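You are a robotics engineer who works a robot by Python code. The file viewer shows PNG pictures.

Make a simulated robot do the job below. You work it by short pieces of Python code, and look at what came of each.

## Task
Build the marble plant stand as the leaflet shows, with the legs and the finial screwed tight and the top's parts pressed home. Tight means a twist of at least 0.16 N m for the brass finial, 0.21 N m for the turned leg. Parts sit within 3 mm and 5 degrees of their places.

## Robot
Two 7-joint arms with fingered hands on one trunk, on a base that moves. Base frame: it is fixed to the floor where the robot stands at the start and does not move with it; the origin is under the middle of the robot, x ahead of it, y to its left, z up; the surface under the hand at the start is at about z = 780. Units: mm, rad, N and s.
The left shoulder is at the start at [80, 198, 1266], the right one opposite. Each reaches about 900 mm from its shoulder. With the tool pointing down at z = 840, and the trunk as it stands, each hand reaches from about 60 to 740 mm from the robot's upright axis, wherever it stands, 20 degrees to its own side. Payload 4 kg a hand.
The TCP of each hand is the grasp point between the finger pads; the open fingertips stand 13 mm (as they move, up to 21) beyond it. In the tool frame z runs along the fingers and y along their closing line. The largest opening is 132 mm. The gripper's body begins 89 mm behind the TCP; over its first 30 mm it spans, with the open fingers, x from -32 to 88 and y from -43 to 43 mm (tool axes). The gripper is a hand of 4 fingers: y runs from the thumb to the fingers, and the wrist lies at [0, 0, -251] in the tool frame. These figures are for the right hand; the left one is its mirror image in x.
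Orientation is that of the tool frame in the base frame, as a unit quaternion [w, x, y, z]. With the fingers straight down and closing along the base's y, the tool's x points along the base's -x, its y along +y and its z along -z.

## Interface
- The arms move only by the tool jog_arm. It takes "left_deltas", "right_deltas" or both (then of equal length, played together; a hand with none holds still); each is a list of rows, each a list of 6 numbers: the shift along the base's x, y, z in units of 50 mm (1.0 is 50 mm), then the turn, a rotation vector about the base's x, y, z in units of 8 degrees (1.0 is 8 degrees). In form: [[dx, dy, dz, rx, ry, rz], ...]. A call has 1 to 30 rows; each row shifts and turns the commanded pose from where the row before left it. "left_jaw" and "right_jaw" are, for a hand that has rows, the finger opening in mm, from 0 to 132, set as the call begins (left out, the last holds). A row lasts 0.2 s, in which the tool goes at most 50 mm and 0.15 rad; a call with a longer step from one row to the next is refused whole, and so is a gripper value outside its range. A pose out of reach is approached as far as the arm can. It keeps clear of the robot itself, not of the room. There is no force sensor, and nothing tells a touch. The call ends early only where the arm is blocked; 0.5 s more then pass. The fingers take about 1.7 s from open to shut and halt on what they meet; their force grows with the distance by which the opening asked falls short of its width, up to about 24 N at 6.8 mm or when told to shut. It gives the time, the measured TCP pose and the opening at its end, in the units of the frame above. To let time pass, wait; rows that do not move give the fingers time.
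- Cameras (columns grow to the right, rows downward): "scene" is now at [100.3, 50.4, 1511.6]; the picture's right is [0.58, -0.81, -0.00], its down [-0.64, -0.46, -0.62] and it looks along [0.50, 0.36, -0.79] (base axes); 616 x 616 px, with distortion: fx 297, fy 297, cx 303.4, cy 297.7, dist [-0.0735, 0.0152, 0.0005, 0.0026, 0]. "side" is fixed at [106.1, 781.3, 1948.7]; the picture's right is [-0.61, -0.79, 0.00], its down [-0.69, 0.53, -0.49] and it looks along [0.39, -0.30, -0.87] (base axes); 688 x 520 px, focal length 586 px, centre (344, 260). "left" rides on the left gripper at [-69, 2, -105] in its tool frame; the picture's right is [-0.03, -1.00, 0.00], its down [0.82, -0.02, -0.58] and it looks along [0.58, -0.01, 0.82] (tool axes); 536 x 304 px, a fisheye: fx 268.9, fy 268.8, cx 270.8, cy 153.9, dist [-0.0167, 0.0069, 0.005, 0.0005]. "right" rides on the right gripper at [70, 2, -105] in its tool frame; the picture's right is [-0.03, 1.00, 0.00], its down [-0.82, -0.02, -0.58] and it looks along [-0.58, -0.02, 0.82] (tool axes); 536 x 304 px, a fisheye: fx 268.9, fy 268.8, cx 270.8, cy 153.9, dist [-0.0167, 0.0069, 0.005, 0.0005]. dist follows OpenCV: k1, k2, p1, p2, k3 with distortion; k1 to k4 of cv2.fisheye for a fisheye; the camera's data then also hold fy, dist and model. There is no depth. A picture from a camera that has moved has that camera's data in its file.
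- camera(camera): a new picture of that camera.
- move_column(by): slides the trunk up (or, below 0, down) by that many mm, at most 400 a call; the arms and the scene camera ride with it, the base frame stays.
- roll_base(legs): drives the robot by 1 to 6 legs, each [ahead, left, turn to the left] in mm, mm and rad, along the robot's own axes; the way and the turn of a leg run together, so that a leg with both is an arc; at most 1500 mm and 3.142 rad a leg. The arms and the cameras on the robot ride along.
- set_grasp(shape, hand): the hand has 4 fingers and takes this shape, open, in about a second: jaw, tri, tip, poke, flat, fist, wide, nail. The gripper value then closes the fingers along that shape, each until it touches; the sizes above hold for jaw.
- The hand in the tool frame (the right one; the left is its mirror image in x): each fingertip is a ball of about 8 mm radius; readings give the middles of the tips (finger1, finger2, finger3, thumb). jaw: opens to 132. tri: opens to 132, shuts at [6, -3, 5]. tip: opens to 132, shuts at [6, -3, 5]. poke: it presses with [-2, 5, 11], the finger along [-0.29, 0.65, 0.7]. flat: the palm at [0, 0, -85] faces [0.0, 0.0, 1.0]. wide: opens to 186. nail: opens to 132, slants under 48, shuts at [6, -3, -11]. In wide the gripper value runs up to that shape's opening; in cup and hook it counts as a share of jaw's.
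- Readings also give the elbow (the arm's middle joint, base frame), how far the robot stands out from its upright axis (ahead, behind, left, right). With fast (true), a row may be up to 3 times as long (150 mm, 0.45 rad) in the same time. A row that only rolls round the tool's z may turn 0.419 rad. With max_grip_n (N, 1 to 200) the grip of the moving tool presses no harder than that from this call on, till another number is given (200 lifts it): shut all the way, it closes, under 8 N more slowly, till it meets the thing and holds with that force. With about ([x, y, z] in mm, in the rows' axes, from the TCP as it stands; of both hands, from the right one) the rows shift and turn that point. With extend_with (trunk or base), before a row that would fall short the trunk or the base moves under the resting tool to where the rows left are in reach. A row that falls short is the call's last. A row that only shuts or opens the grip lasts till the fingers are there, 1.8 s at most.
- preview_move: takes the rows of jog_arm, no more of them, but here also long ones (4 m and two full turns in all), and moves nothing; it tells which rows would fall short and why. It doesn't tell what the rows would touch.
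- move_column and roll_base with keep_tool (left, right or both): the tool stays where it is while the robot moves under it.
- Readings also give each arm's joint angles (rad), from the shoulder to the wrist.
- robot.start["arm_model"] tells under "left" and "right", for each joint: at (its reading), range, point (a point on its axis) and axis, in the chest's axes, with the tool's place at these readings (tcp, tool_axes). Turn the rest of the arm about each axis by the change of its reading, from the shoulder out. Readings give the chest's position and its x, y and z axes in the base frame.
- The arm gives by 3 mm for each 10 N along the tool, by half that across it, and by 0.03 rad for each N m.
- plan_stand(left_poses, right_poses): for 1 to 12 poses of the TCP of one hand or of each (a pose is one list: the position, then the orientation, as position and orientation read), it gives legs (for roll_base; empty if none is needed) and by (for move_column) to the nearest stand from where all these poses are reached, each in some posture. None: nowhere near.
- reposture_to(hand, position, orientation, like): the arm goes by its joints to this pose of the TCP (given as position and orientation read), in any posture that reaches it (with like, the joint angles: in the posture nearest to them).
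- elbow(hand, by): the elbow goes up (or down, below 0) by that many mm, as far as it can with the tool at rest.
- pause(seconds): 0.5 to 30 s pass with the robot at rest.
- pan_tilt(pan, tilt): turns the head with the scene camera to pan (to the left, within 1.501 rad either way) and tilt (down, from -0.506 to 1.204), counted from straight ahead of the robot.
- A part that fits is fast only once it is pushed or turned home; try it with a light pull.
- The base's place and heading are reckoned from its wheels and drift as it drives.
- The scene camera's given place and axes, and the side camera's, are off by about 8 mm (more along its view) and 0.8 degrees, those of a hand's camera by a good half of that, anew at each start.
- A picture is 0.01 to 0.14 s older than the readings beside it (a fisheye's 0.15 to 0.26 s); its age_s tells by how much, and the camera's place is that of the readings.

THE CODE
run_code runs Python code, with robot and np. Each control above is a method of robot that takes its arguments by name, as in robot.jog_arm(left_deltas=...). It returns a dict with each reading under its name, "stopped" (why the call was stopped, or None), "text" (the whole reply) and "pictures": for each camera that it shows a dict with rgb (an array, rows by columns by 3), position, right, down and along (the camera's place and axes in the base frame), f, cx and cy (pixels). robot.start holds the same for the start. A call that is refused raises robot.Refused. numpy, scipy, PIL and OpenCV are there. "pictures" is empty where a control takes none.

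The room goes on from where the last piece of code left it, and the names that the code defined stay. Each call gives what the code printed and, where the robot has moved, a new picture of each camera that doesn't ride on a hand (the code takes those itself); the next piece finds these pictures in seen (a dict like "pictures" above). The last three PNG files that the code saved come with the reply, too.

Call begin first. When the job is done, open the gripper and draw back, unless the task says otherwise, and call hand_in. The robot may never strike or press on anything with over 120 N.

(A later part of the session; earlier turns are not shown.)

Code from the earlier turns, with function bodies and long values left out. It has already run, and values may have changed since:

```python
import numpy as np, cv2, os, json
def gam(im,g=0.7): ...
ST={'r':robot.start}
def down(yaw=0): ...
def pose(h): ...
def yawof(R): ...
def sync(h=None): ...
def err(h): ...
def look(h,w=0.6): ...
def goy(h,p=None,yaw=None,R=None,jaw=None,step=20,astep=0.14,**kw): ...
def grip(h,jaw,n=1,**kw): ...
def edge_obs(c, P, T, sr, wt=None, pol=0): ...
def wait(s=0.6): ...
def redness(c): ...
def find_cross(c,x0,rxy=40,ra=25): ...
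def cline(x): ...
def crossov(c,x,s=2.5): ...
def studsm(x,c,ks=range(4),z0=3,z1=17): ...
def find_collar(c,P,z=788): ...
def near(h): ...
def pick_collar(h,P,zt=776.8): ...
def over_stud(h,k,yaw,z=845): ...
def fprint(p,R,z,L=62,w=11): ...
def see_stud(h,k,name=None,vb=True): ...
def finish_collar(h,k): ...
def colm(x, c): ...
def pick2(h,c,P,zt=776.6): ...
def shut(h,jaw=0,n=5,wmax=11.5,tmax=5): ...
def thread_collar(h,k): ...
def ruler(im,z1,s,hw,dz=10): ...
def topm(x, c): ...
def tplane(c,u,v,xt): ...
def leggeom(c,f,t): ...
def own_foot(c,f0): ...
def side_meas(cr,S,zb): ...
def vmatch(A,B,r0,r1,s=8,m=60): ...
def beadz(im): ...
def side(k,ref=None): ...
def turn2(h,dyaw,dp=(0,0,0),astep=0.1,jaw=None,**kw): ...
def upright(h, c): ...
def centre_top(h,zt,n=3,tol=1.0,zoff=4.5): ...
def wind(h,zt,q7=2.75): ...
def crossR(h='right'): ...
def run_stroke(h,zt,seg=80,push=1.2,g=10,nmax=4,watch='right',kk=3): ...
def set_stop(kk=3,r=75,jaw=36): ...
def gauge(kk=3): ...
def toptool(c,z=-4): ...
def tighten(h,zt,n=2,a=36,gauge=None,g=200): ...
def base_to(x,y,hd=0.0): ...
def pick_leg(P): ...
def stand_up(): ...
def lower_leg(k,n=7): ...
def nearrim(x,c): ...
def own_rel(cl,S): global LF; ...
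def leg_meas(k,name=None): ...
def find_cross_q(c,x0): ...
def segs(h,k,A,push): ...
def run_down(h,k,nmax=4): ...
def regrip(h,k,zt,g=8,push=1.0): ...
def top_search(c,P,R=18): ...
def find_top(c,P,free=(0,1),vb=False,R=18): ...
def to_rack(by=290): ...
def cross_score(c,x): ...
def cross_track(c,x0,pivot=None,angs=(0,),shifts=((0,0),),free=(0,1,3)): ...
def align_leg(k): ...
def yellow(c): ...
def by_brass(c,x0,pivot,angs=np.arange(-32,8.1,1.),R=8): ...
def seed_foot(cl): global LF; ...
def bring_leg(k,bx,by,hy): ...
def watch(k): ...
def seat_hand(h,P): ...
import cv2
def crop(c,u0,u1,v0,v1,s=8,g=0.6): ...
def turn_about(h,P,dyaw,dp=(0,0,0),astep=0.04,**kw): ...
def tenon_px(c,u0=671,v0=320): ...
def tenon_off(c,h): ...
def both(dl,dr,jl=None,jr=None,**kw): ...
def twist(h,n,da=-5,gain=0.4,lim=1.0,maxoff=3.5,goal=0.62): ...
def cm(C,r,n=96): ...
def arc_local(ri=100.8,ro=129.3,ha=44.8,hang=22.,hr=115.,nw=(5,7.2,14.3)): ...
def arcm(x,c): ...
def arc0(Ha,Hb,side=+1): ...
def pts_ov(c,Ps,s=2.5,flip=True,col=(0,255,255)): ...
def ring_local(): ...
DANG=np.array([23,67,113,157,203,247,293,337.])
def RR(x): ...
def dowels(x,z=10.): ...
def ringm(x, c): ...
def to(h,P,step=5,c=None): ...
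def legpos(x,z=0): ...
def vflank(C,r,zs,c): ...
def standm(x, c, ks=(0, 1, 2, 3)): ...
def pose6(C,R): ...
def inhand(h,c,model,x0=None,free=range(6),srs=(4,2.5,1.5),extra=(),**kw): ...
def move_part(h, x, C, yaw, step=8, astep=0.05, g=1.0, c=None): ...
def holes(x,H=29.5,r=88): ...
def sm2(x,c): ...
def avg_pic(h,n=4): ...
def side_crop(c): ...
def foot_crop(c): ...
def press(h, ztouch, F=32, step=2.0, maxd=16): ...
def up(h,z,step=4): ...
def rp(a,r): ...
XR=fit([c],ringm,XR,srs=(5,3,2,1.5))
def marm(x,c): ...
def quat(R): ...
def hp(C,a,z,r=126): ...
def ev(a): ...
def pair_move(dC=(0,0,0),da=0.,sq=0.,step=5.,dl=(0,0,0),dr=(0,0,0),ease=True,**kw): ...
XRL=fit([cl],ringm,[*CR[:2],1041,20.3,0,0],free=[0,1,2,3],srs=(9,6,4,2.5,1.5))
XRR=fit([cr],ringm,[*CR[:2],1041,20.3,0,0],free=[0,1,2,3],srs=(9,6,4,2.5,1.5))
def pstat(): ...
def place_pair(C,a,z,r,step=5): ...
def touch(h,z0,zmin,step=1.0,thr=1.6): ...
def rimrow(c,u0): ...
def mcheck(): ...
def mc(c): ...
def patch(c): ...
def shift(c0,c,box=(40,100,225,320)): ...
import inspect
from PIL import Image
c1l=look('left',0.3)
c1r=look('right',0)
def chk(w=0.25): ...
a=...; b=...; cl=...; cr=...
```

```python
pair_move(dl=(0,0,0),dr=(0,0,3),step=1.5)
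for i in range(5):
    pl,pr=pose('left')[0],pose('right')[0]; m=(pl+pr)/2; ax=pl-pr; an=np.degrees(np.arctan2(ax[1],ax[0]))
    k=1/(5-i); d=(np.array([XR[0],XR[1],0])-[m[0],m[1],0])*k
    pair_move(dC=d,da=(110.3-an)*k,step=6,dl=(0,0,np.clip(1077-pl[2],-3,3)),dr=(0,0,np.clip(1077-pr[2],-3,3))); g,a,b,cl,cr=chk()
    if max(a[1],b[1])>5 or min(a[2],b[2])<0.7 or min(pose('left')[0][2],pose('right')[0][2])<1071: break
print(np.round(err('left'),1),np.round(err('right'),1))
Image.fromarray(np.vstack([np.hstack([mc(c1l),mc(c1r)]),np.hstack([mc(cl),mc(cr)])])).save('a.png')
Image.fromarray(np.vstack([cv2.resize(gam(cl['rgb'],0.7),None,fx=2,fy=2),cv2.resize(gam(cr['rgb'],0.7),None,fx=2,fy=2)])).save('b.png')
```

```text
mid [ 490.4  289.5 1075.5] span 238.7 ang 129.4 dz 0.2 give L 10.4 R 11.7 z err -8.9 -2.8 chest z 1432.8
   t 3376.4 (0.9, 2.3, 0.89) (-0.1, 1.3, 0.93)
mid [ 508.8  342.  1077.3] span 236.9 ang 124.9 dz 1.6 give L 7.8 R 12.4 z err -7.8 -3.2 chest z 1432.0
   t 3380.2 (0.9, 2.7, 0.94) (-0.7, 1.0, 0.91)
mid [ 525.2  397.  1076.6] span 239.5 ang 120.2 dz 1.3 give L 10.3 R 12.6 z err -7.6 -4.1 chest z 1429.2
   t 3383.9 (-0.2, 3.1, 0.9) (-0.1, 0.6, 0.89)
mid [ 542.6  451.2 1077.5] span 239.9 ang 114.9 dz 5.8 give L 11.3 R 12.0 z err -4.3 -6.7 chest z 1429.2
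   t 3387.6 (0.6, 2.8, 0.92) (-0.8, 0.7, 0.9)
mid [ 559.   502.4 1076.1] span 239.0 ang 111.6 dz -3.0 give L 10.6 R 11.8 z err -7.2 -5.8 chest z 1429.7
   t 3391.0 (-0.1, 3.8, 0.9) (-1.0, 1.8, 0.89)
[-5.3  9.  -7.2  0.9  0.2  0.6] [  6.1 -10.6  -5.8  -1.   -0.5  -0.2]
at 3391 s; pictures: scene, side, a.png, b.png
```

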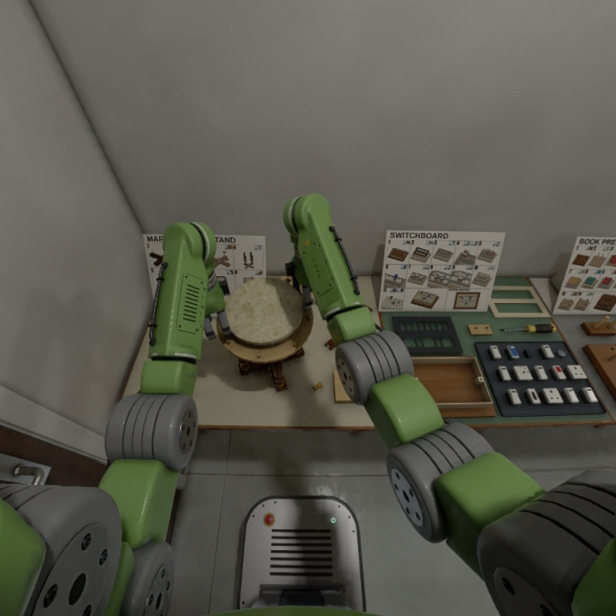

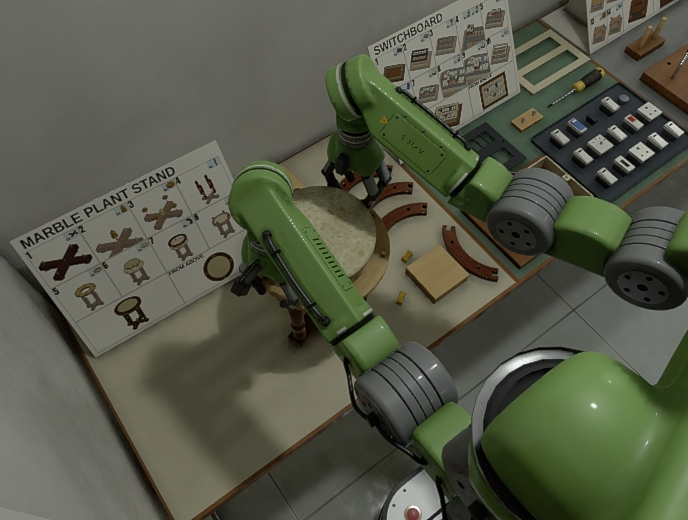

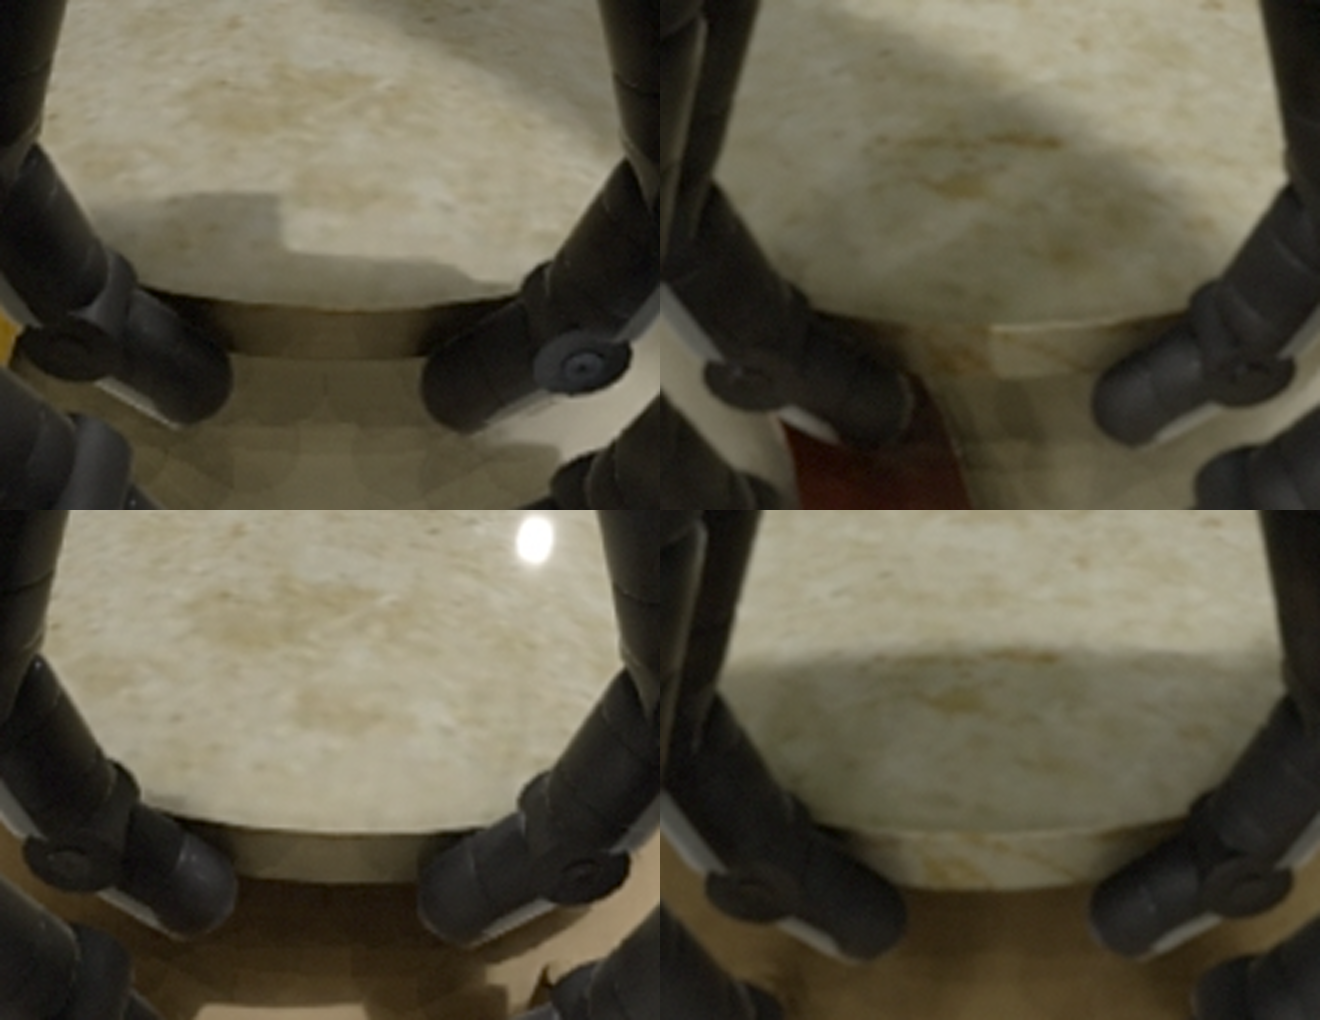

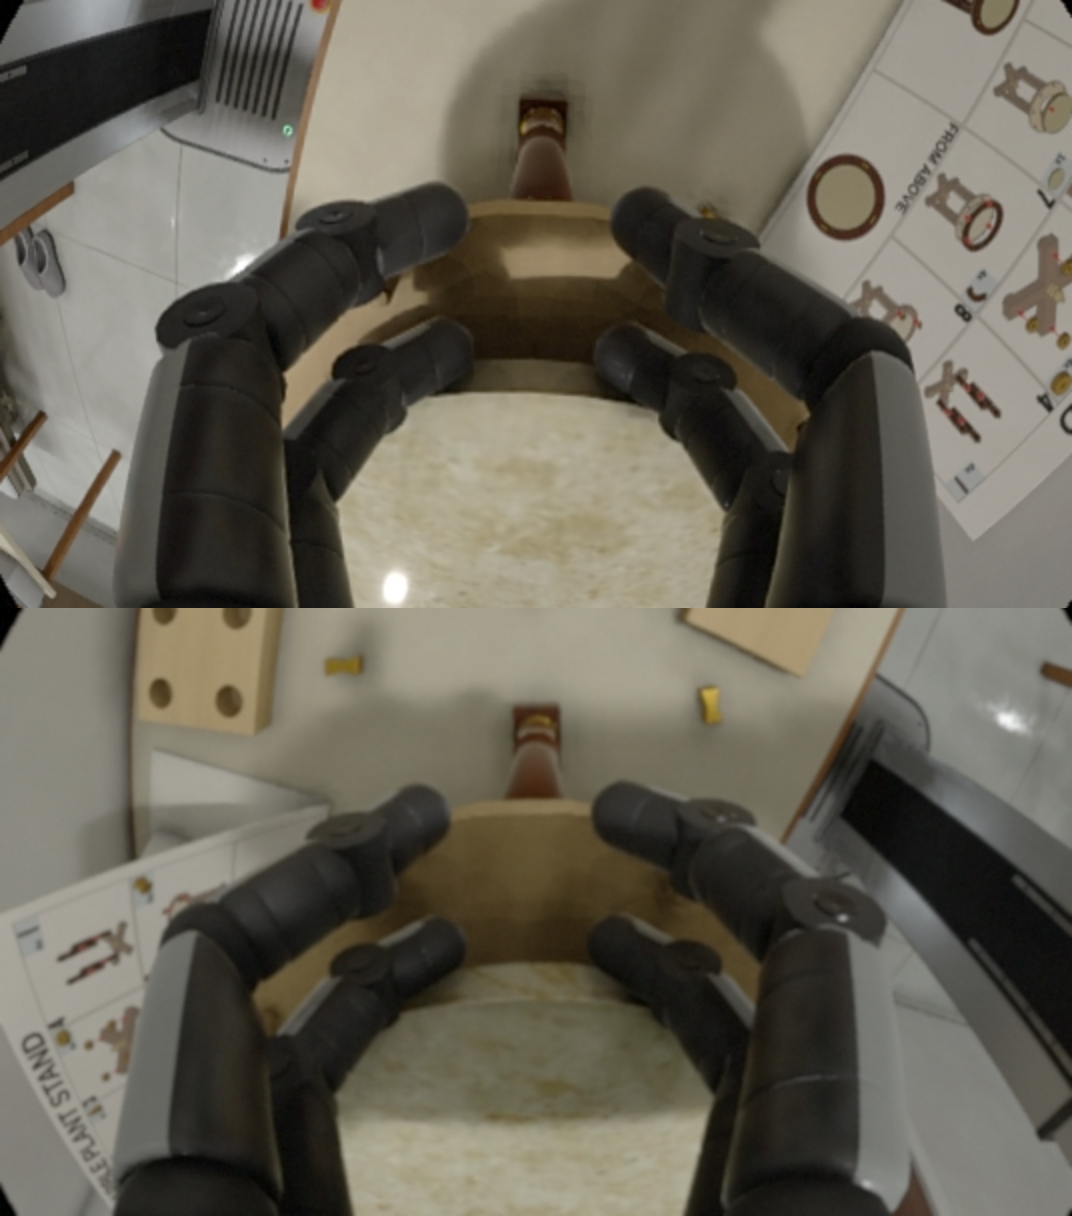

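```python
def level(z,step=2,da=0.):
    pl,pr=pose('left')[0],pose('right')[0]; m=(pl+pr)/2
    pair_move(dC=(XR[0]-m[0],XR[1]-m[1],0),da=da,step=step,dl=(0,0,z-pl[2]),dr=(0,0,z-pr[2])); wait(0.2); return pstat()
level(1068,da=-1.0); level(1062); level(1058.5,1)
g,a,b,cl,cr=chk()
print(np.round(err('left'),1),np.round(err('right'),1))
Image.fromarray(np.vstack([cv2.resize(gam(cl['rgb'],0.7),None,fx=2,fy=2),cv2.resize(gam(cr['rgb'],0.7),None,fx=2,fy=2)])).save('b.png')
```

```text
mid [ 557.6  503.4 1068.4] span 239.5 ang 110.1 dz 1.8 give L 11.5 R 11.3 z err -5.9 -6.3 chest z 1429.7
mid [ 558.7  502.  1062. ] span 239.3 ang 110.0 dz -0.4 give L 10.8 R 11.9 z err -6.1 -6.1 chest z 1429.7
mid [ 559.8  502.8 1059.5] span 236.3 ang 110.3 dz 0.4 give L 9.0 R 10.7 z err -4.9 -5.3 chest z 1429.7
mid [ 559.8  502.8 1059.5] span 236.3 ang 110.3 dz 0.4 give L 9.0 R 10.7 z err -4.9 -5.3 chest z 1429.7
   t 3398.0 (-0.3, 4.0, 0.9) (-1.5, 1.0, 0.89)
[-4.2  8.  -4.9  1.  -0.1  0.3] [  4.1 -11.1  -5.5  -0.9  -0.1  -0.2]
at 3398 s; pictures: scene, side, b.png
```

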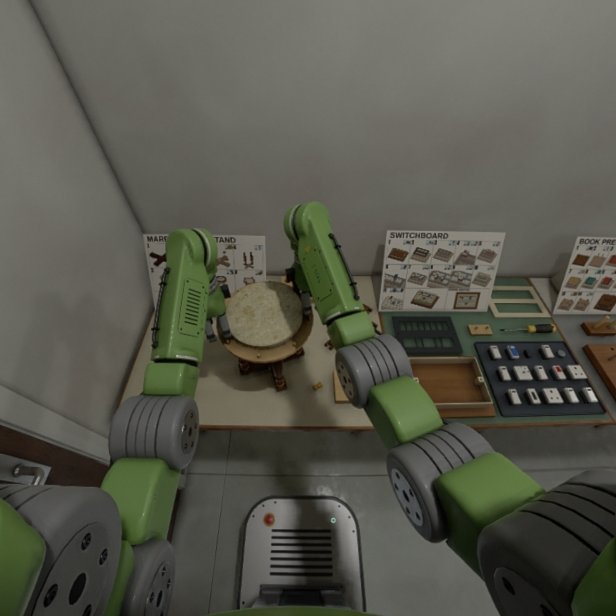

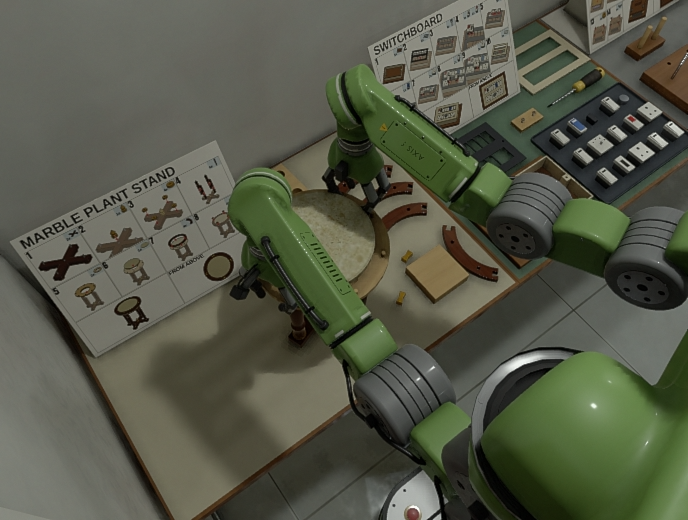

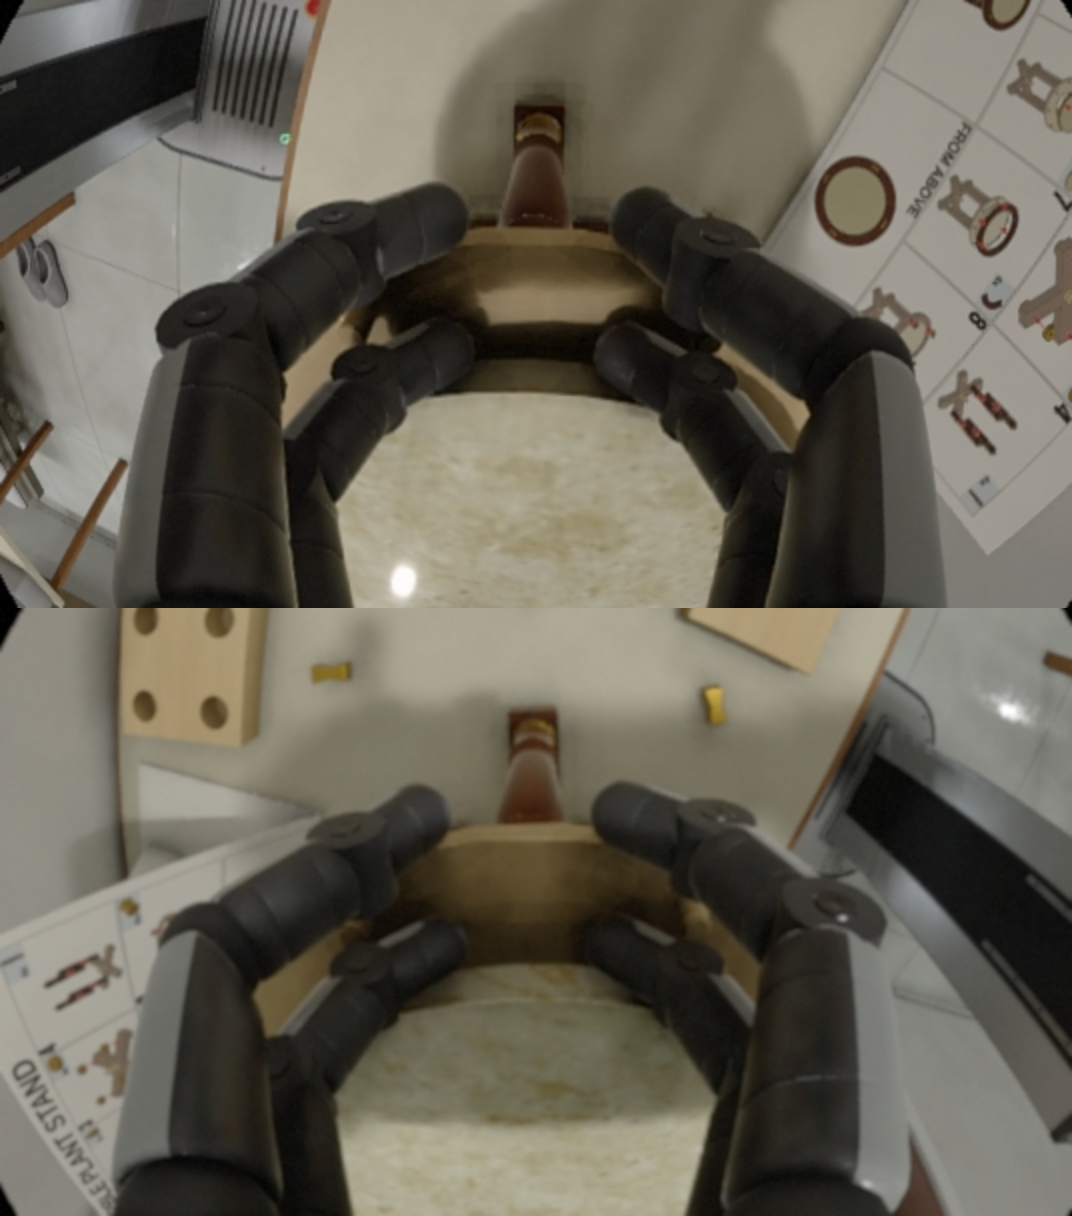

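```python
pair_move(dC=(-0.5,0,-2.5),step=1); wait(0.2); pstat()
c2l=look('left',0.3); c2r=look('right',0)
def ease(sq):
    pl,pr=pose('left')[0],pose('right')[0]
    pair_move(sq=-sq,step=0.4,dl=(0,0,np.clip(1056.3-pl[2],-1,0.5)),dr=(0,0,np.clip(1056.3-pr[2],-1,0.5))); wait(0.5)
    return chk()
for i in range(6):
    g,a,b,cl,cr=ease(2.0)
    if a[1]>6 or b[1]>4: break
Image.fromarray(np.vstack([np.hstack([mc(c2l),mc(c2r)]),np.hstack([mc(cl),mc(cr)])])).save('a.png')
```

```text
mid [ 557.8  502.9 1057.9] span 239.4 ang 110.0 dz -1.0 give L 11.1 R 11.6 z err -4.7 -3.7 chest z 1428.4
mid [ 557.8  503.3 1058.2] span 238.7 ang 110.0 dz -1.0 give L 10.1 R 10.0 z err -3.4 -2.4 chest z 1428.4
   t 3402.8 (-0.2, 4.2, 0.91) (-0.4, 1.0, 0.88)
mid [ 558.7  503.6 1058. ] span 238.8 ang 109.6 dz -2.0 give L 9.1 R 9.0 z err -3.1 -1.1 chest z 1428.4
   t 3405.2 (0.3, 4.0, 0.91) (-1.1, 1.4, 0.87)
mid [ 558.4  502.5 1057.3] span 238.5 ang 110.1 dz 0.4 give L 7.1 R 8.8 z err -1.7 -2.0 chest z 1429.0
   t 3407.5 (-0.6, 3.6, 0.91) (-2.1, 1.0, 0.87)
mid [ 558.3  502.6 1057.3] span 238.3 ang 109.8 dz 0.2 give L 6.1 R 7.5 z err -0.9 -1.1 chest z 1429.8
   t 3409.9 (0.5, 4.0, 0.91) (-0.6, 1.2, 0.86)
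mid [ 558.3  502.6 1057.2] span 238.4 ang 109.9 dz 0.1 give L 5.1 R 6.6 z err -0.1 -0.3 chest z 1429.7
   t 3412.5 (0.3, 4.0, 0.91) (-0.6, 1.3, 0.85)
mid [ 558.2  503.2 1057.4] span 239.7 ang 109.9 dz 0.9 give L 5.4 R 5.7 z err 1.4 0.3 chest z 1429.2
   t 3414.7 (-0.1, 3.9, 0.92) (-1.1, 1.1, 0.85)
at 3415 s; pictures: scene, side, a.png
```

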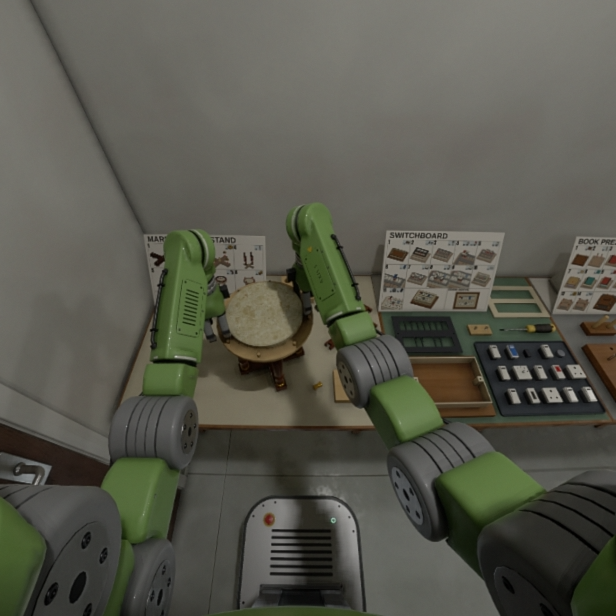

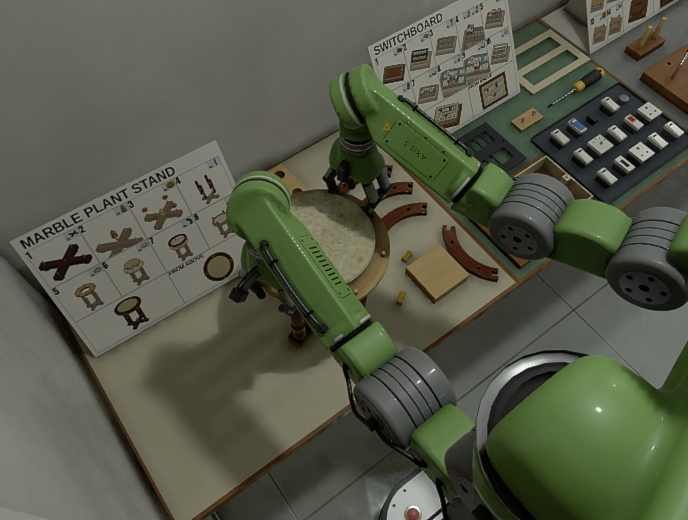

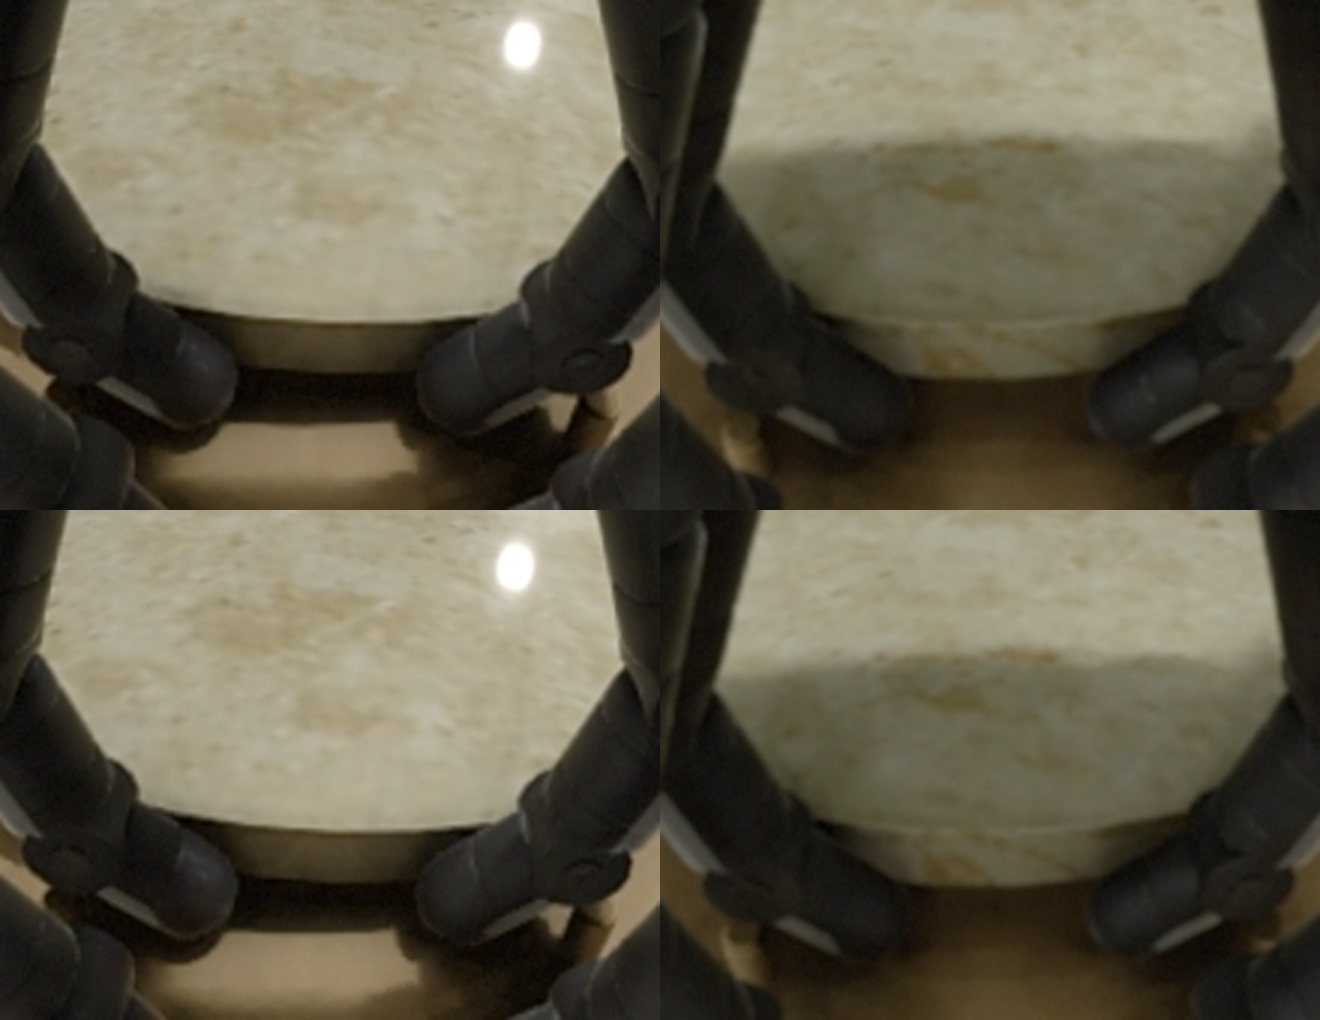

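```python
pair_move(dl=(0,0,1.5),dr=(0,0,0.8),step=0.5)
for i in range(8):
    pair_move(sq=-1.2,step=0.3); wait(0.6); g,a,b,cl,cr=chk()
    if a[1]>6.5 or b[1]>4.5: break
Image.fromarray(np.vstack([np.hstack([mc(c2l),mc(c2r)]),np.hstack([mc(cl),mc(cr)])])).save('a.png')
```

```text
mid [ 557.8  503.2 1057.7] span 240.1 ang 109.9 dz 1.0 give L 5.1 R 5.1 z err 0.3 -0.2 chest z 1429.5
   t 3418.0 (-0.7, 6.2, 0.89) (-0.6, 2.1, 0.83)
mid [ 557.8  503.4 1057.4] span 240.6 ang 110.2 dz 0.8 give L 5.1 R 4.5 z err -0.1 -0.4 chest z 1429.4
   t 3419.9 (0.0, 11.4, 0.78) (-1.1, 3.0, 0.75)
at 3420 s; pictures: scene, side, a.png
```

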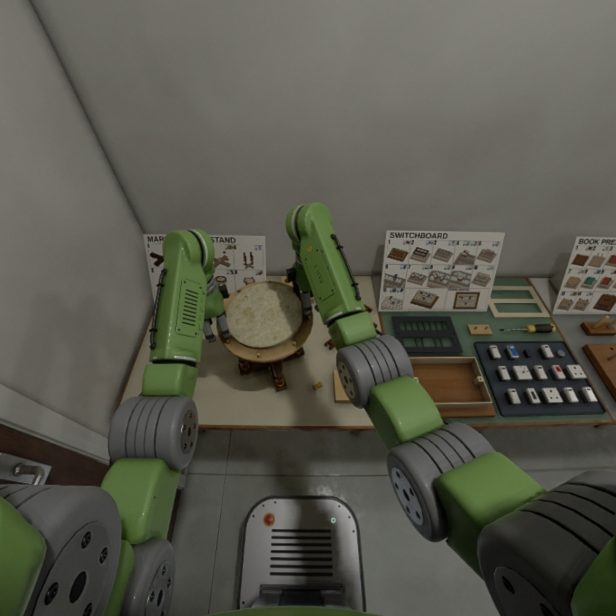

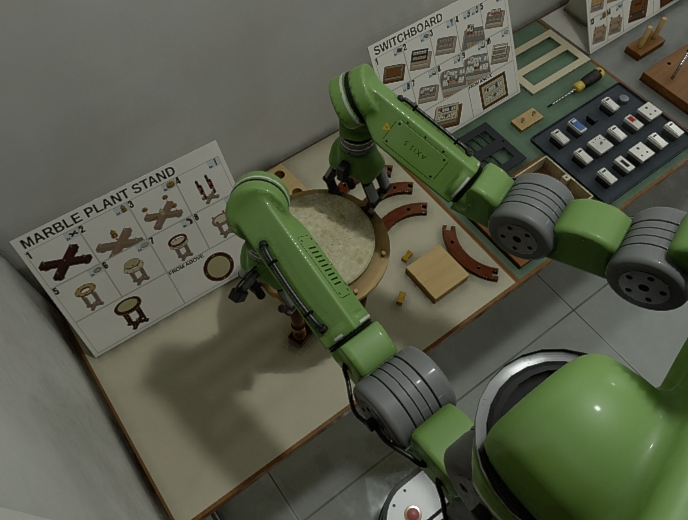

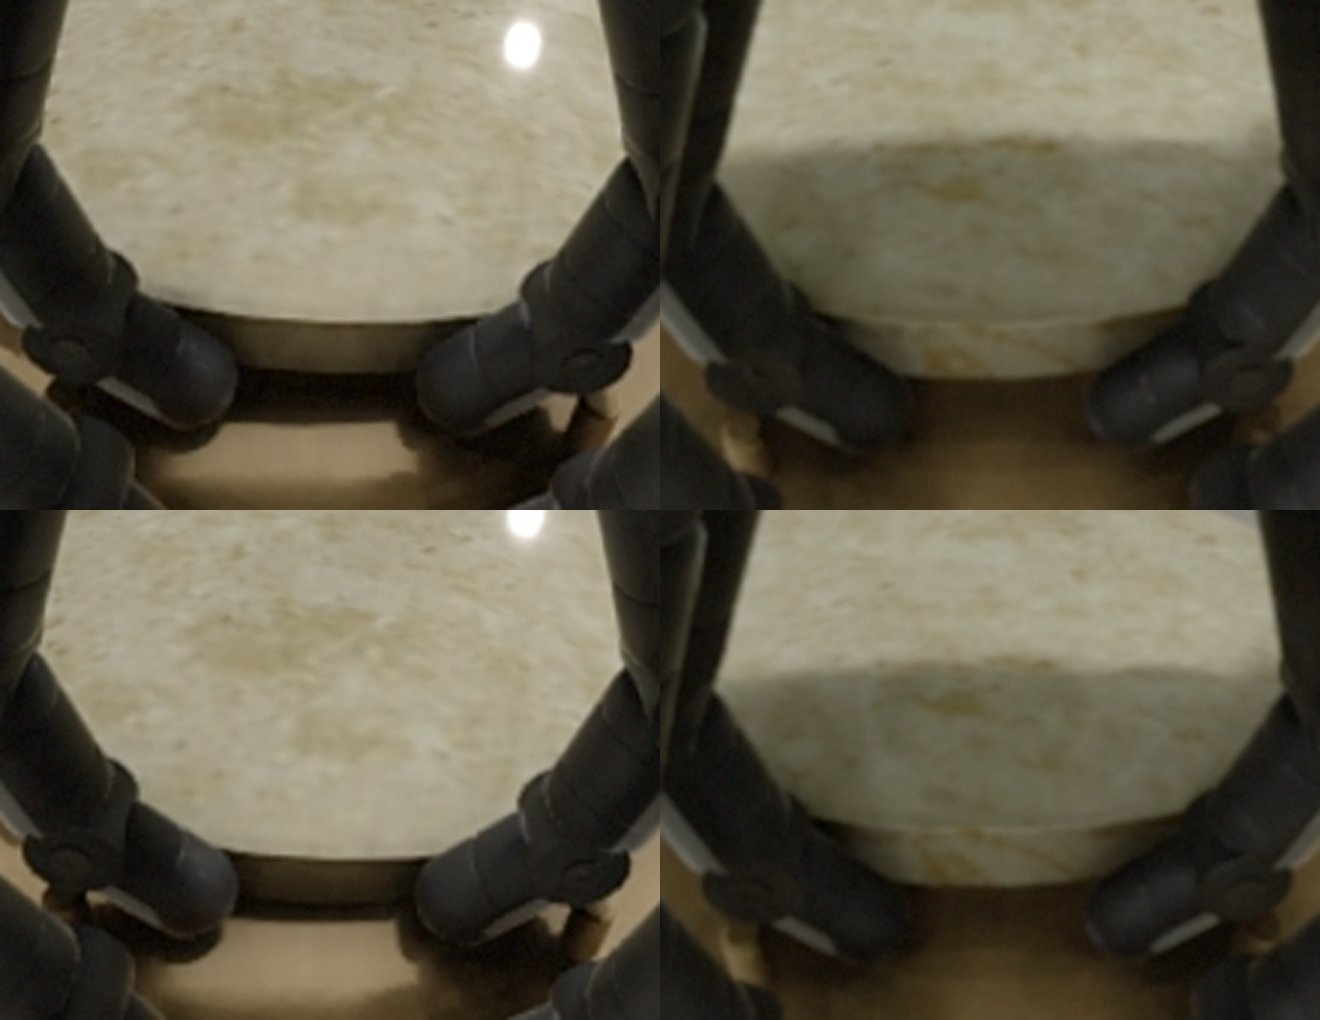

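```python
u=ev(110.2)
for i in range(10):
    pair_move(dl=0.25*u,dr=-0.8*u+[0,0,0.1],step=0.25); wait(0.6); g,a,b,cl,cr=chk()
    if b[1]>12 or g<3: break
Image.fromarray(np.vstack([np.hstack([mc(c2l),mc(c2r)]),np.hstack([mc(cl),mc(cr)])])).save('a.png')
```

```text
mid [ 557.6  503.3 1057.6] span 240.7 ang 110.0 dz 0.9 give L 4.8 R 3.8 z err 0.2 -0.3 chest z 1428.6
   t 3422.7 (0.3, 11.7, 0.78) (0.0, 2.8, 0.75)
mid [ 557.6  503.2 1057.6] span 240.6 ang 110.0 dz 0.9 give L 4.4 R 3.0 z err 0.2 -0.4 chest z 1428.5
   t 3425.3 (0.2, 12.0, 0.79) (-0.0, 3.0, 0.77)
mid [ 558.   503.4 1057.8] span 240.8 ang 110.0 dz 1.0 give L 4.3 R 2.3 z err 0.4 -0.4 chest z 1429.6
   t 3427.7 (1.0, 11.8, 0.79) (-0.9, 3.2, 0.75)
mid [ 557.6  503.4 1058.2] span 240.7 ang 110.0 dz 0.1 give L 4.1 R 1.3 z err 0.4 0.4 chest z 1429.6
   t 3430.4 (0.3, 11.9, 0.79) (-0.6, 3.4, 0.75)
mid [ 557.8  503.2 1057.9] span 241.3 ang 110.1 dz 0.2 give L 3.9 R 1.1 z err 0.1 -0.1 chest z 1429.6
   t 3433.0 (0.4, 11.9, 0.79) (-0.3, 3.7, 0.77)
mid [ 558.2  503.1 1057.7] span 241.5 ang 109.8 dz 0.6 give L 3.5 R 0.7 z err 0.1 -0.6 chest z 1429.6
   t 3435.7 (2.0, 13.0, 0.76) (-1.6, 14.7, 0.81)
at 3436 s; pictures: scene, side, a.png
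```

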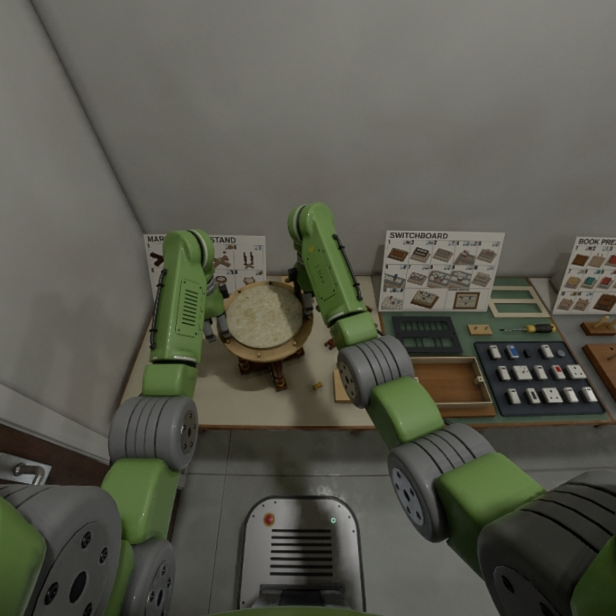

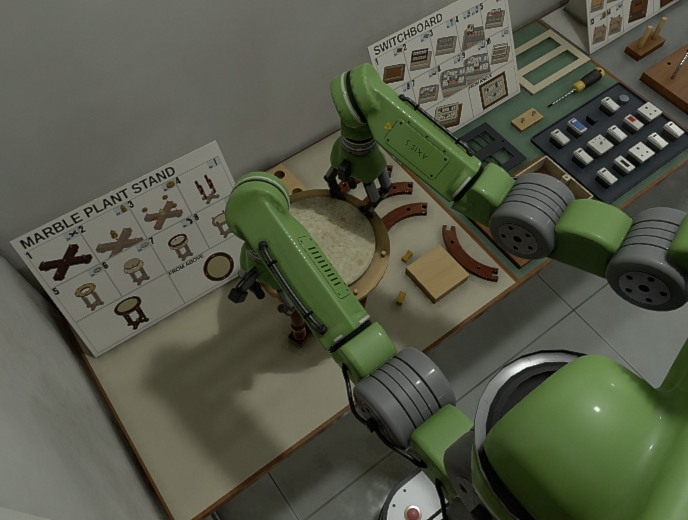

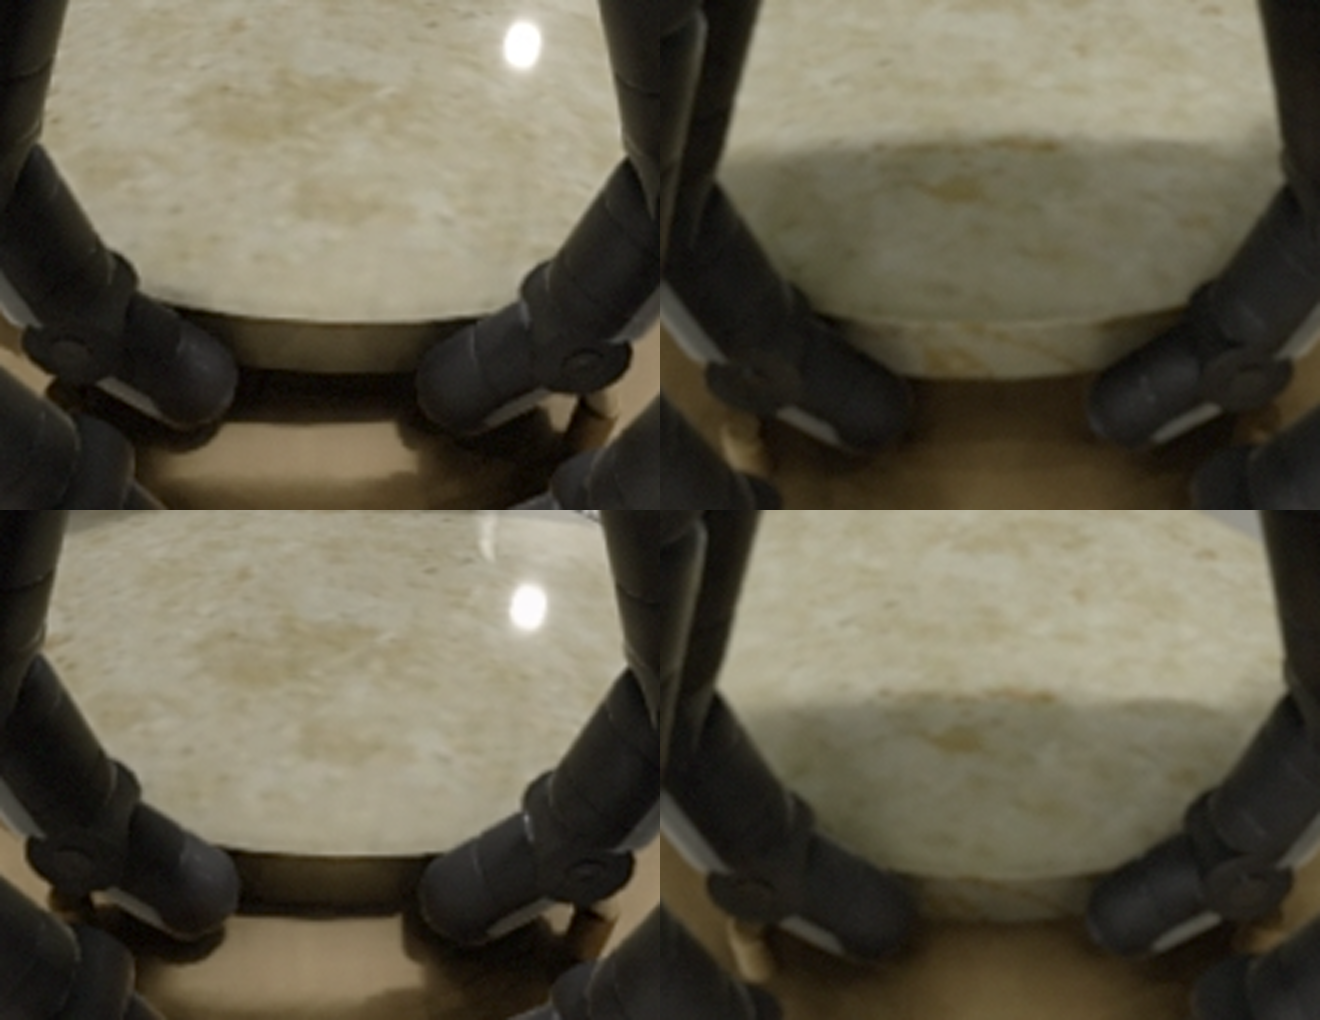

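```python
pair_move(sq=-8,dC=(0,0,2),step=0.6); wait(0.3); pstat()
pair_move(dC=(0,0,8),sq=-3,step=1.5); pair_move(dC=(0,0,50),sq=-30,step=6); pstat(); sync()
cl=look('left'); cr=look('right',0)
Image.fromarray(np.vstack([cv2.resize(gam(cl['rgb'],0.7),None,fx=2,fy=2),cv2.resize(gam(cr['rgb'],0.7),None,fx=2,fy=2)])).save('b.png')
print(XR,XRL,XRR,RR)
```

```text
mid [ 557.6  501.6 1058. ] span 248.5 ang 109.5 dz 2.1 give L 1.8 R 1.4 z err -0.9 -3.1 chest z 1429.2
mid [ 558.6  500.3 1115.9] span 280.0 ang 110.4 dz 1.8 give L -0.5 R 2.2 z err -1.1 -3.0 chest z 1427.8
[ 558.8   502.76 1041.95   20.41    0.07   -0.03] [ 558.6   502.69 1042.12   20.22    0.      0.  ] [ 559.23  502.98 1040.9    20.36    0.      0.  ] <function RR at 0x7f229c6d02c0>
at 3445 s; pictures: scene, side, b.png
```

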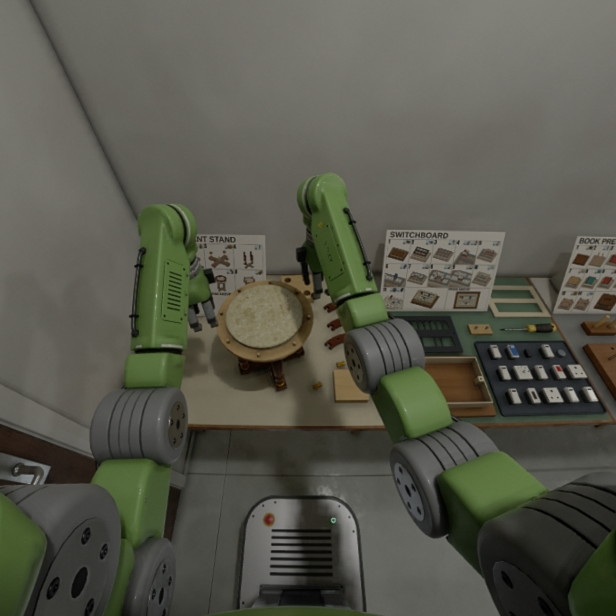

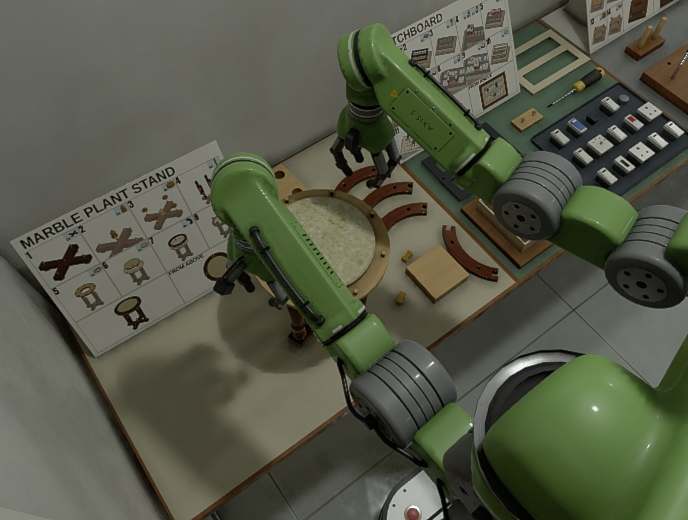

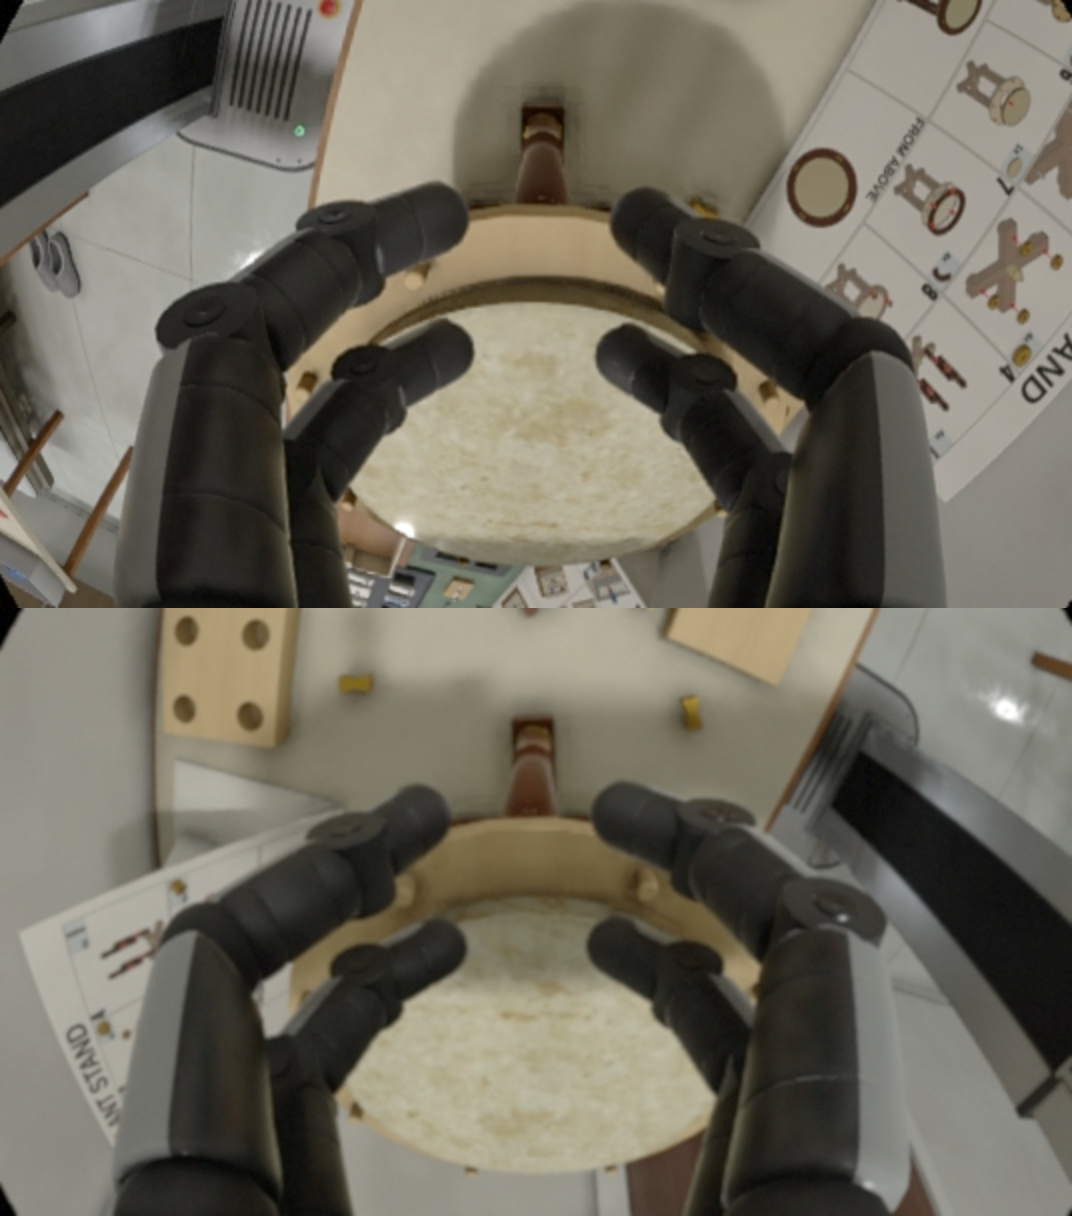

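```python
pair_move(dC=(0,0,25),sq=0,step=8)
grip('left',132); grip('right',132)
sync()
def stand_view(h,a,r,z):
    # camera on the side at world angle a
    p=np.array([XR[0],XR[1],z])+r*ev(a); yw=a if h=='left' else a-180
    goy(h,p,yw,step=15); return avg_pic(h,3) if wait(0.6) or True else None
print(yawof(pose('left')[1]),yawof(pose('right')[1]))
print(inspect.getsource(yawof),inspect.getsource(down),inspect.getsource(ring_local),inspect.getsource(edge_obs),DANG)
cl=avg_pic('left',3); cr=avg_pic('right',3)
Image.fromarray(np.vstack([cv2.resize(gam(cl['rgb'],0.7),None,fx=2,fy=2),cv2.resize(gam(cr['rgb'],0.7),None,fx=2,fy=2)])).save('b.png')
```

```text
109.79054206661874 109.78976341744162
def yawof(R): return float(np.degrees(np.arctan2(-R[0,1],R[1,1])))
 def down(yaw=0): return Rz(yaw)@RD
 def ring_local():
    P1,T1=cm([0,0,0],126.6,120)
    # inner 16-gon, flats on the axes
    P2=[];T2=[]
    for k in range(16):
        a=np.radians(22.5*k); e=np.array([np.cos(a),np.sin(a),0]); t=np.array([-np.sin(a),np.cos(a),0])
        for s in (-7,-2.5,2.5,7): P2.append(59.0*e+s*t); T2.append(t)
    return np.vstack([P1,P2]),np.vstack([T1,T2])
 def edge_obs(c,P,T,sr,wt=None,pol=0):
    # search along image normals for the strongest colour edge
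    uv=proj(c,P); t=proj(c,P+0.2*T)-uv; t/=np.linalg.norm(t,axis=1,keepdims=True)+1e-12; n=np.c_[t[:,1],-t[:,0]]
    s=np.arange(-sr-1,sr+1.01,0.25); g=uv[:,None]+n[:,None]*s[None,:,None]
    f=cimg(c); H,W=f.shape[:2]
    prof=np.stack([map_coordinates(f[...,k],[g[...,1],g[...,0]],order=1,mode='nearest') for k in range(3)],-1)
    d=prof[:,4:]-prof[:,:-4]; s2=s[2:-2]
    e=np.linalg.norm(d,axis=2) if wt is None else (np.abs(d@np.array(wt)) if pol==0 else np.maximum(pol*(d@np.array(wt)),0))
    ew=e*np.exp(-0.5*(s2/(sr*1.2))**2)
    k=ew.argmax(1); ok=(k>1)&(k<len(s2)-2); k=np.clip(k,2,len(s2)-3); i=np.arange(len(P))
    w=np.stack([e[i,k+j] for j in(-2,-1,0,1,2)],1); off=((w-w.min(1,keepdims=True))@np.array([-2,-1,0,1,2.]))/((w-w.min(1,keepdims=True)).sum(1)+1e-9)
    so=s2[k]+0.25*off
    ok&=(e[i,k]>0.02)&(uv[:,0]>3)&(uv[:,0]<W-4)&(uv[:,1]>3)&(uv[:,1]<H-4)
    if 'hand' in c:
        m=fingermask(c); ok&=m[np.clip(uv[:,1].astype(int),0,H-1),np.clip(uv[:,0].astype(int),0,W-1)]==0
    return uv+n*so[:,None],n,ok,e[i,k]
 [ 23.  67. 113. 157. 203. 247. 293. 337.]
at 3452 s; pictures: scene, side, b.png
```

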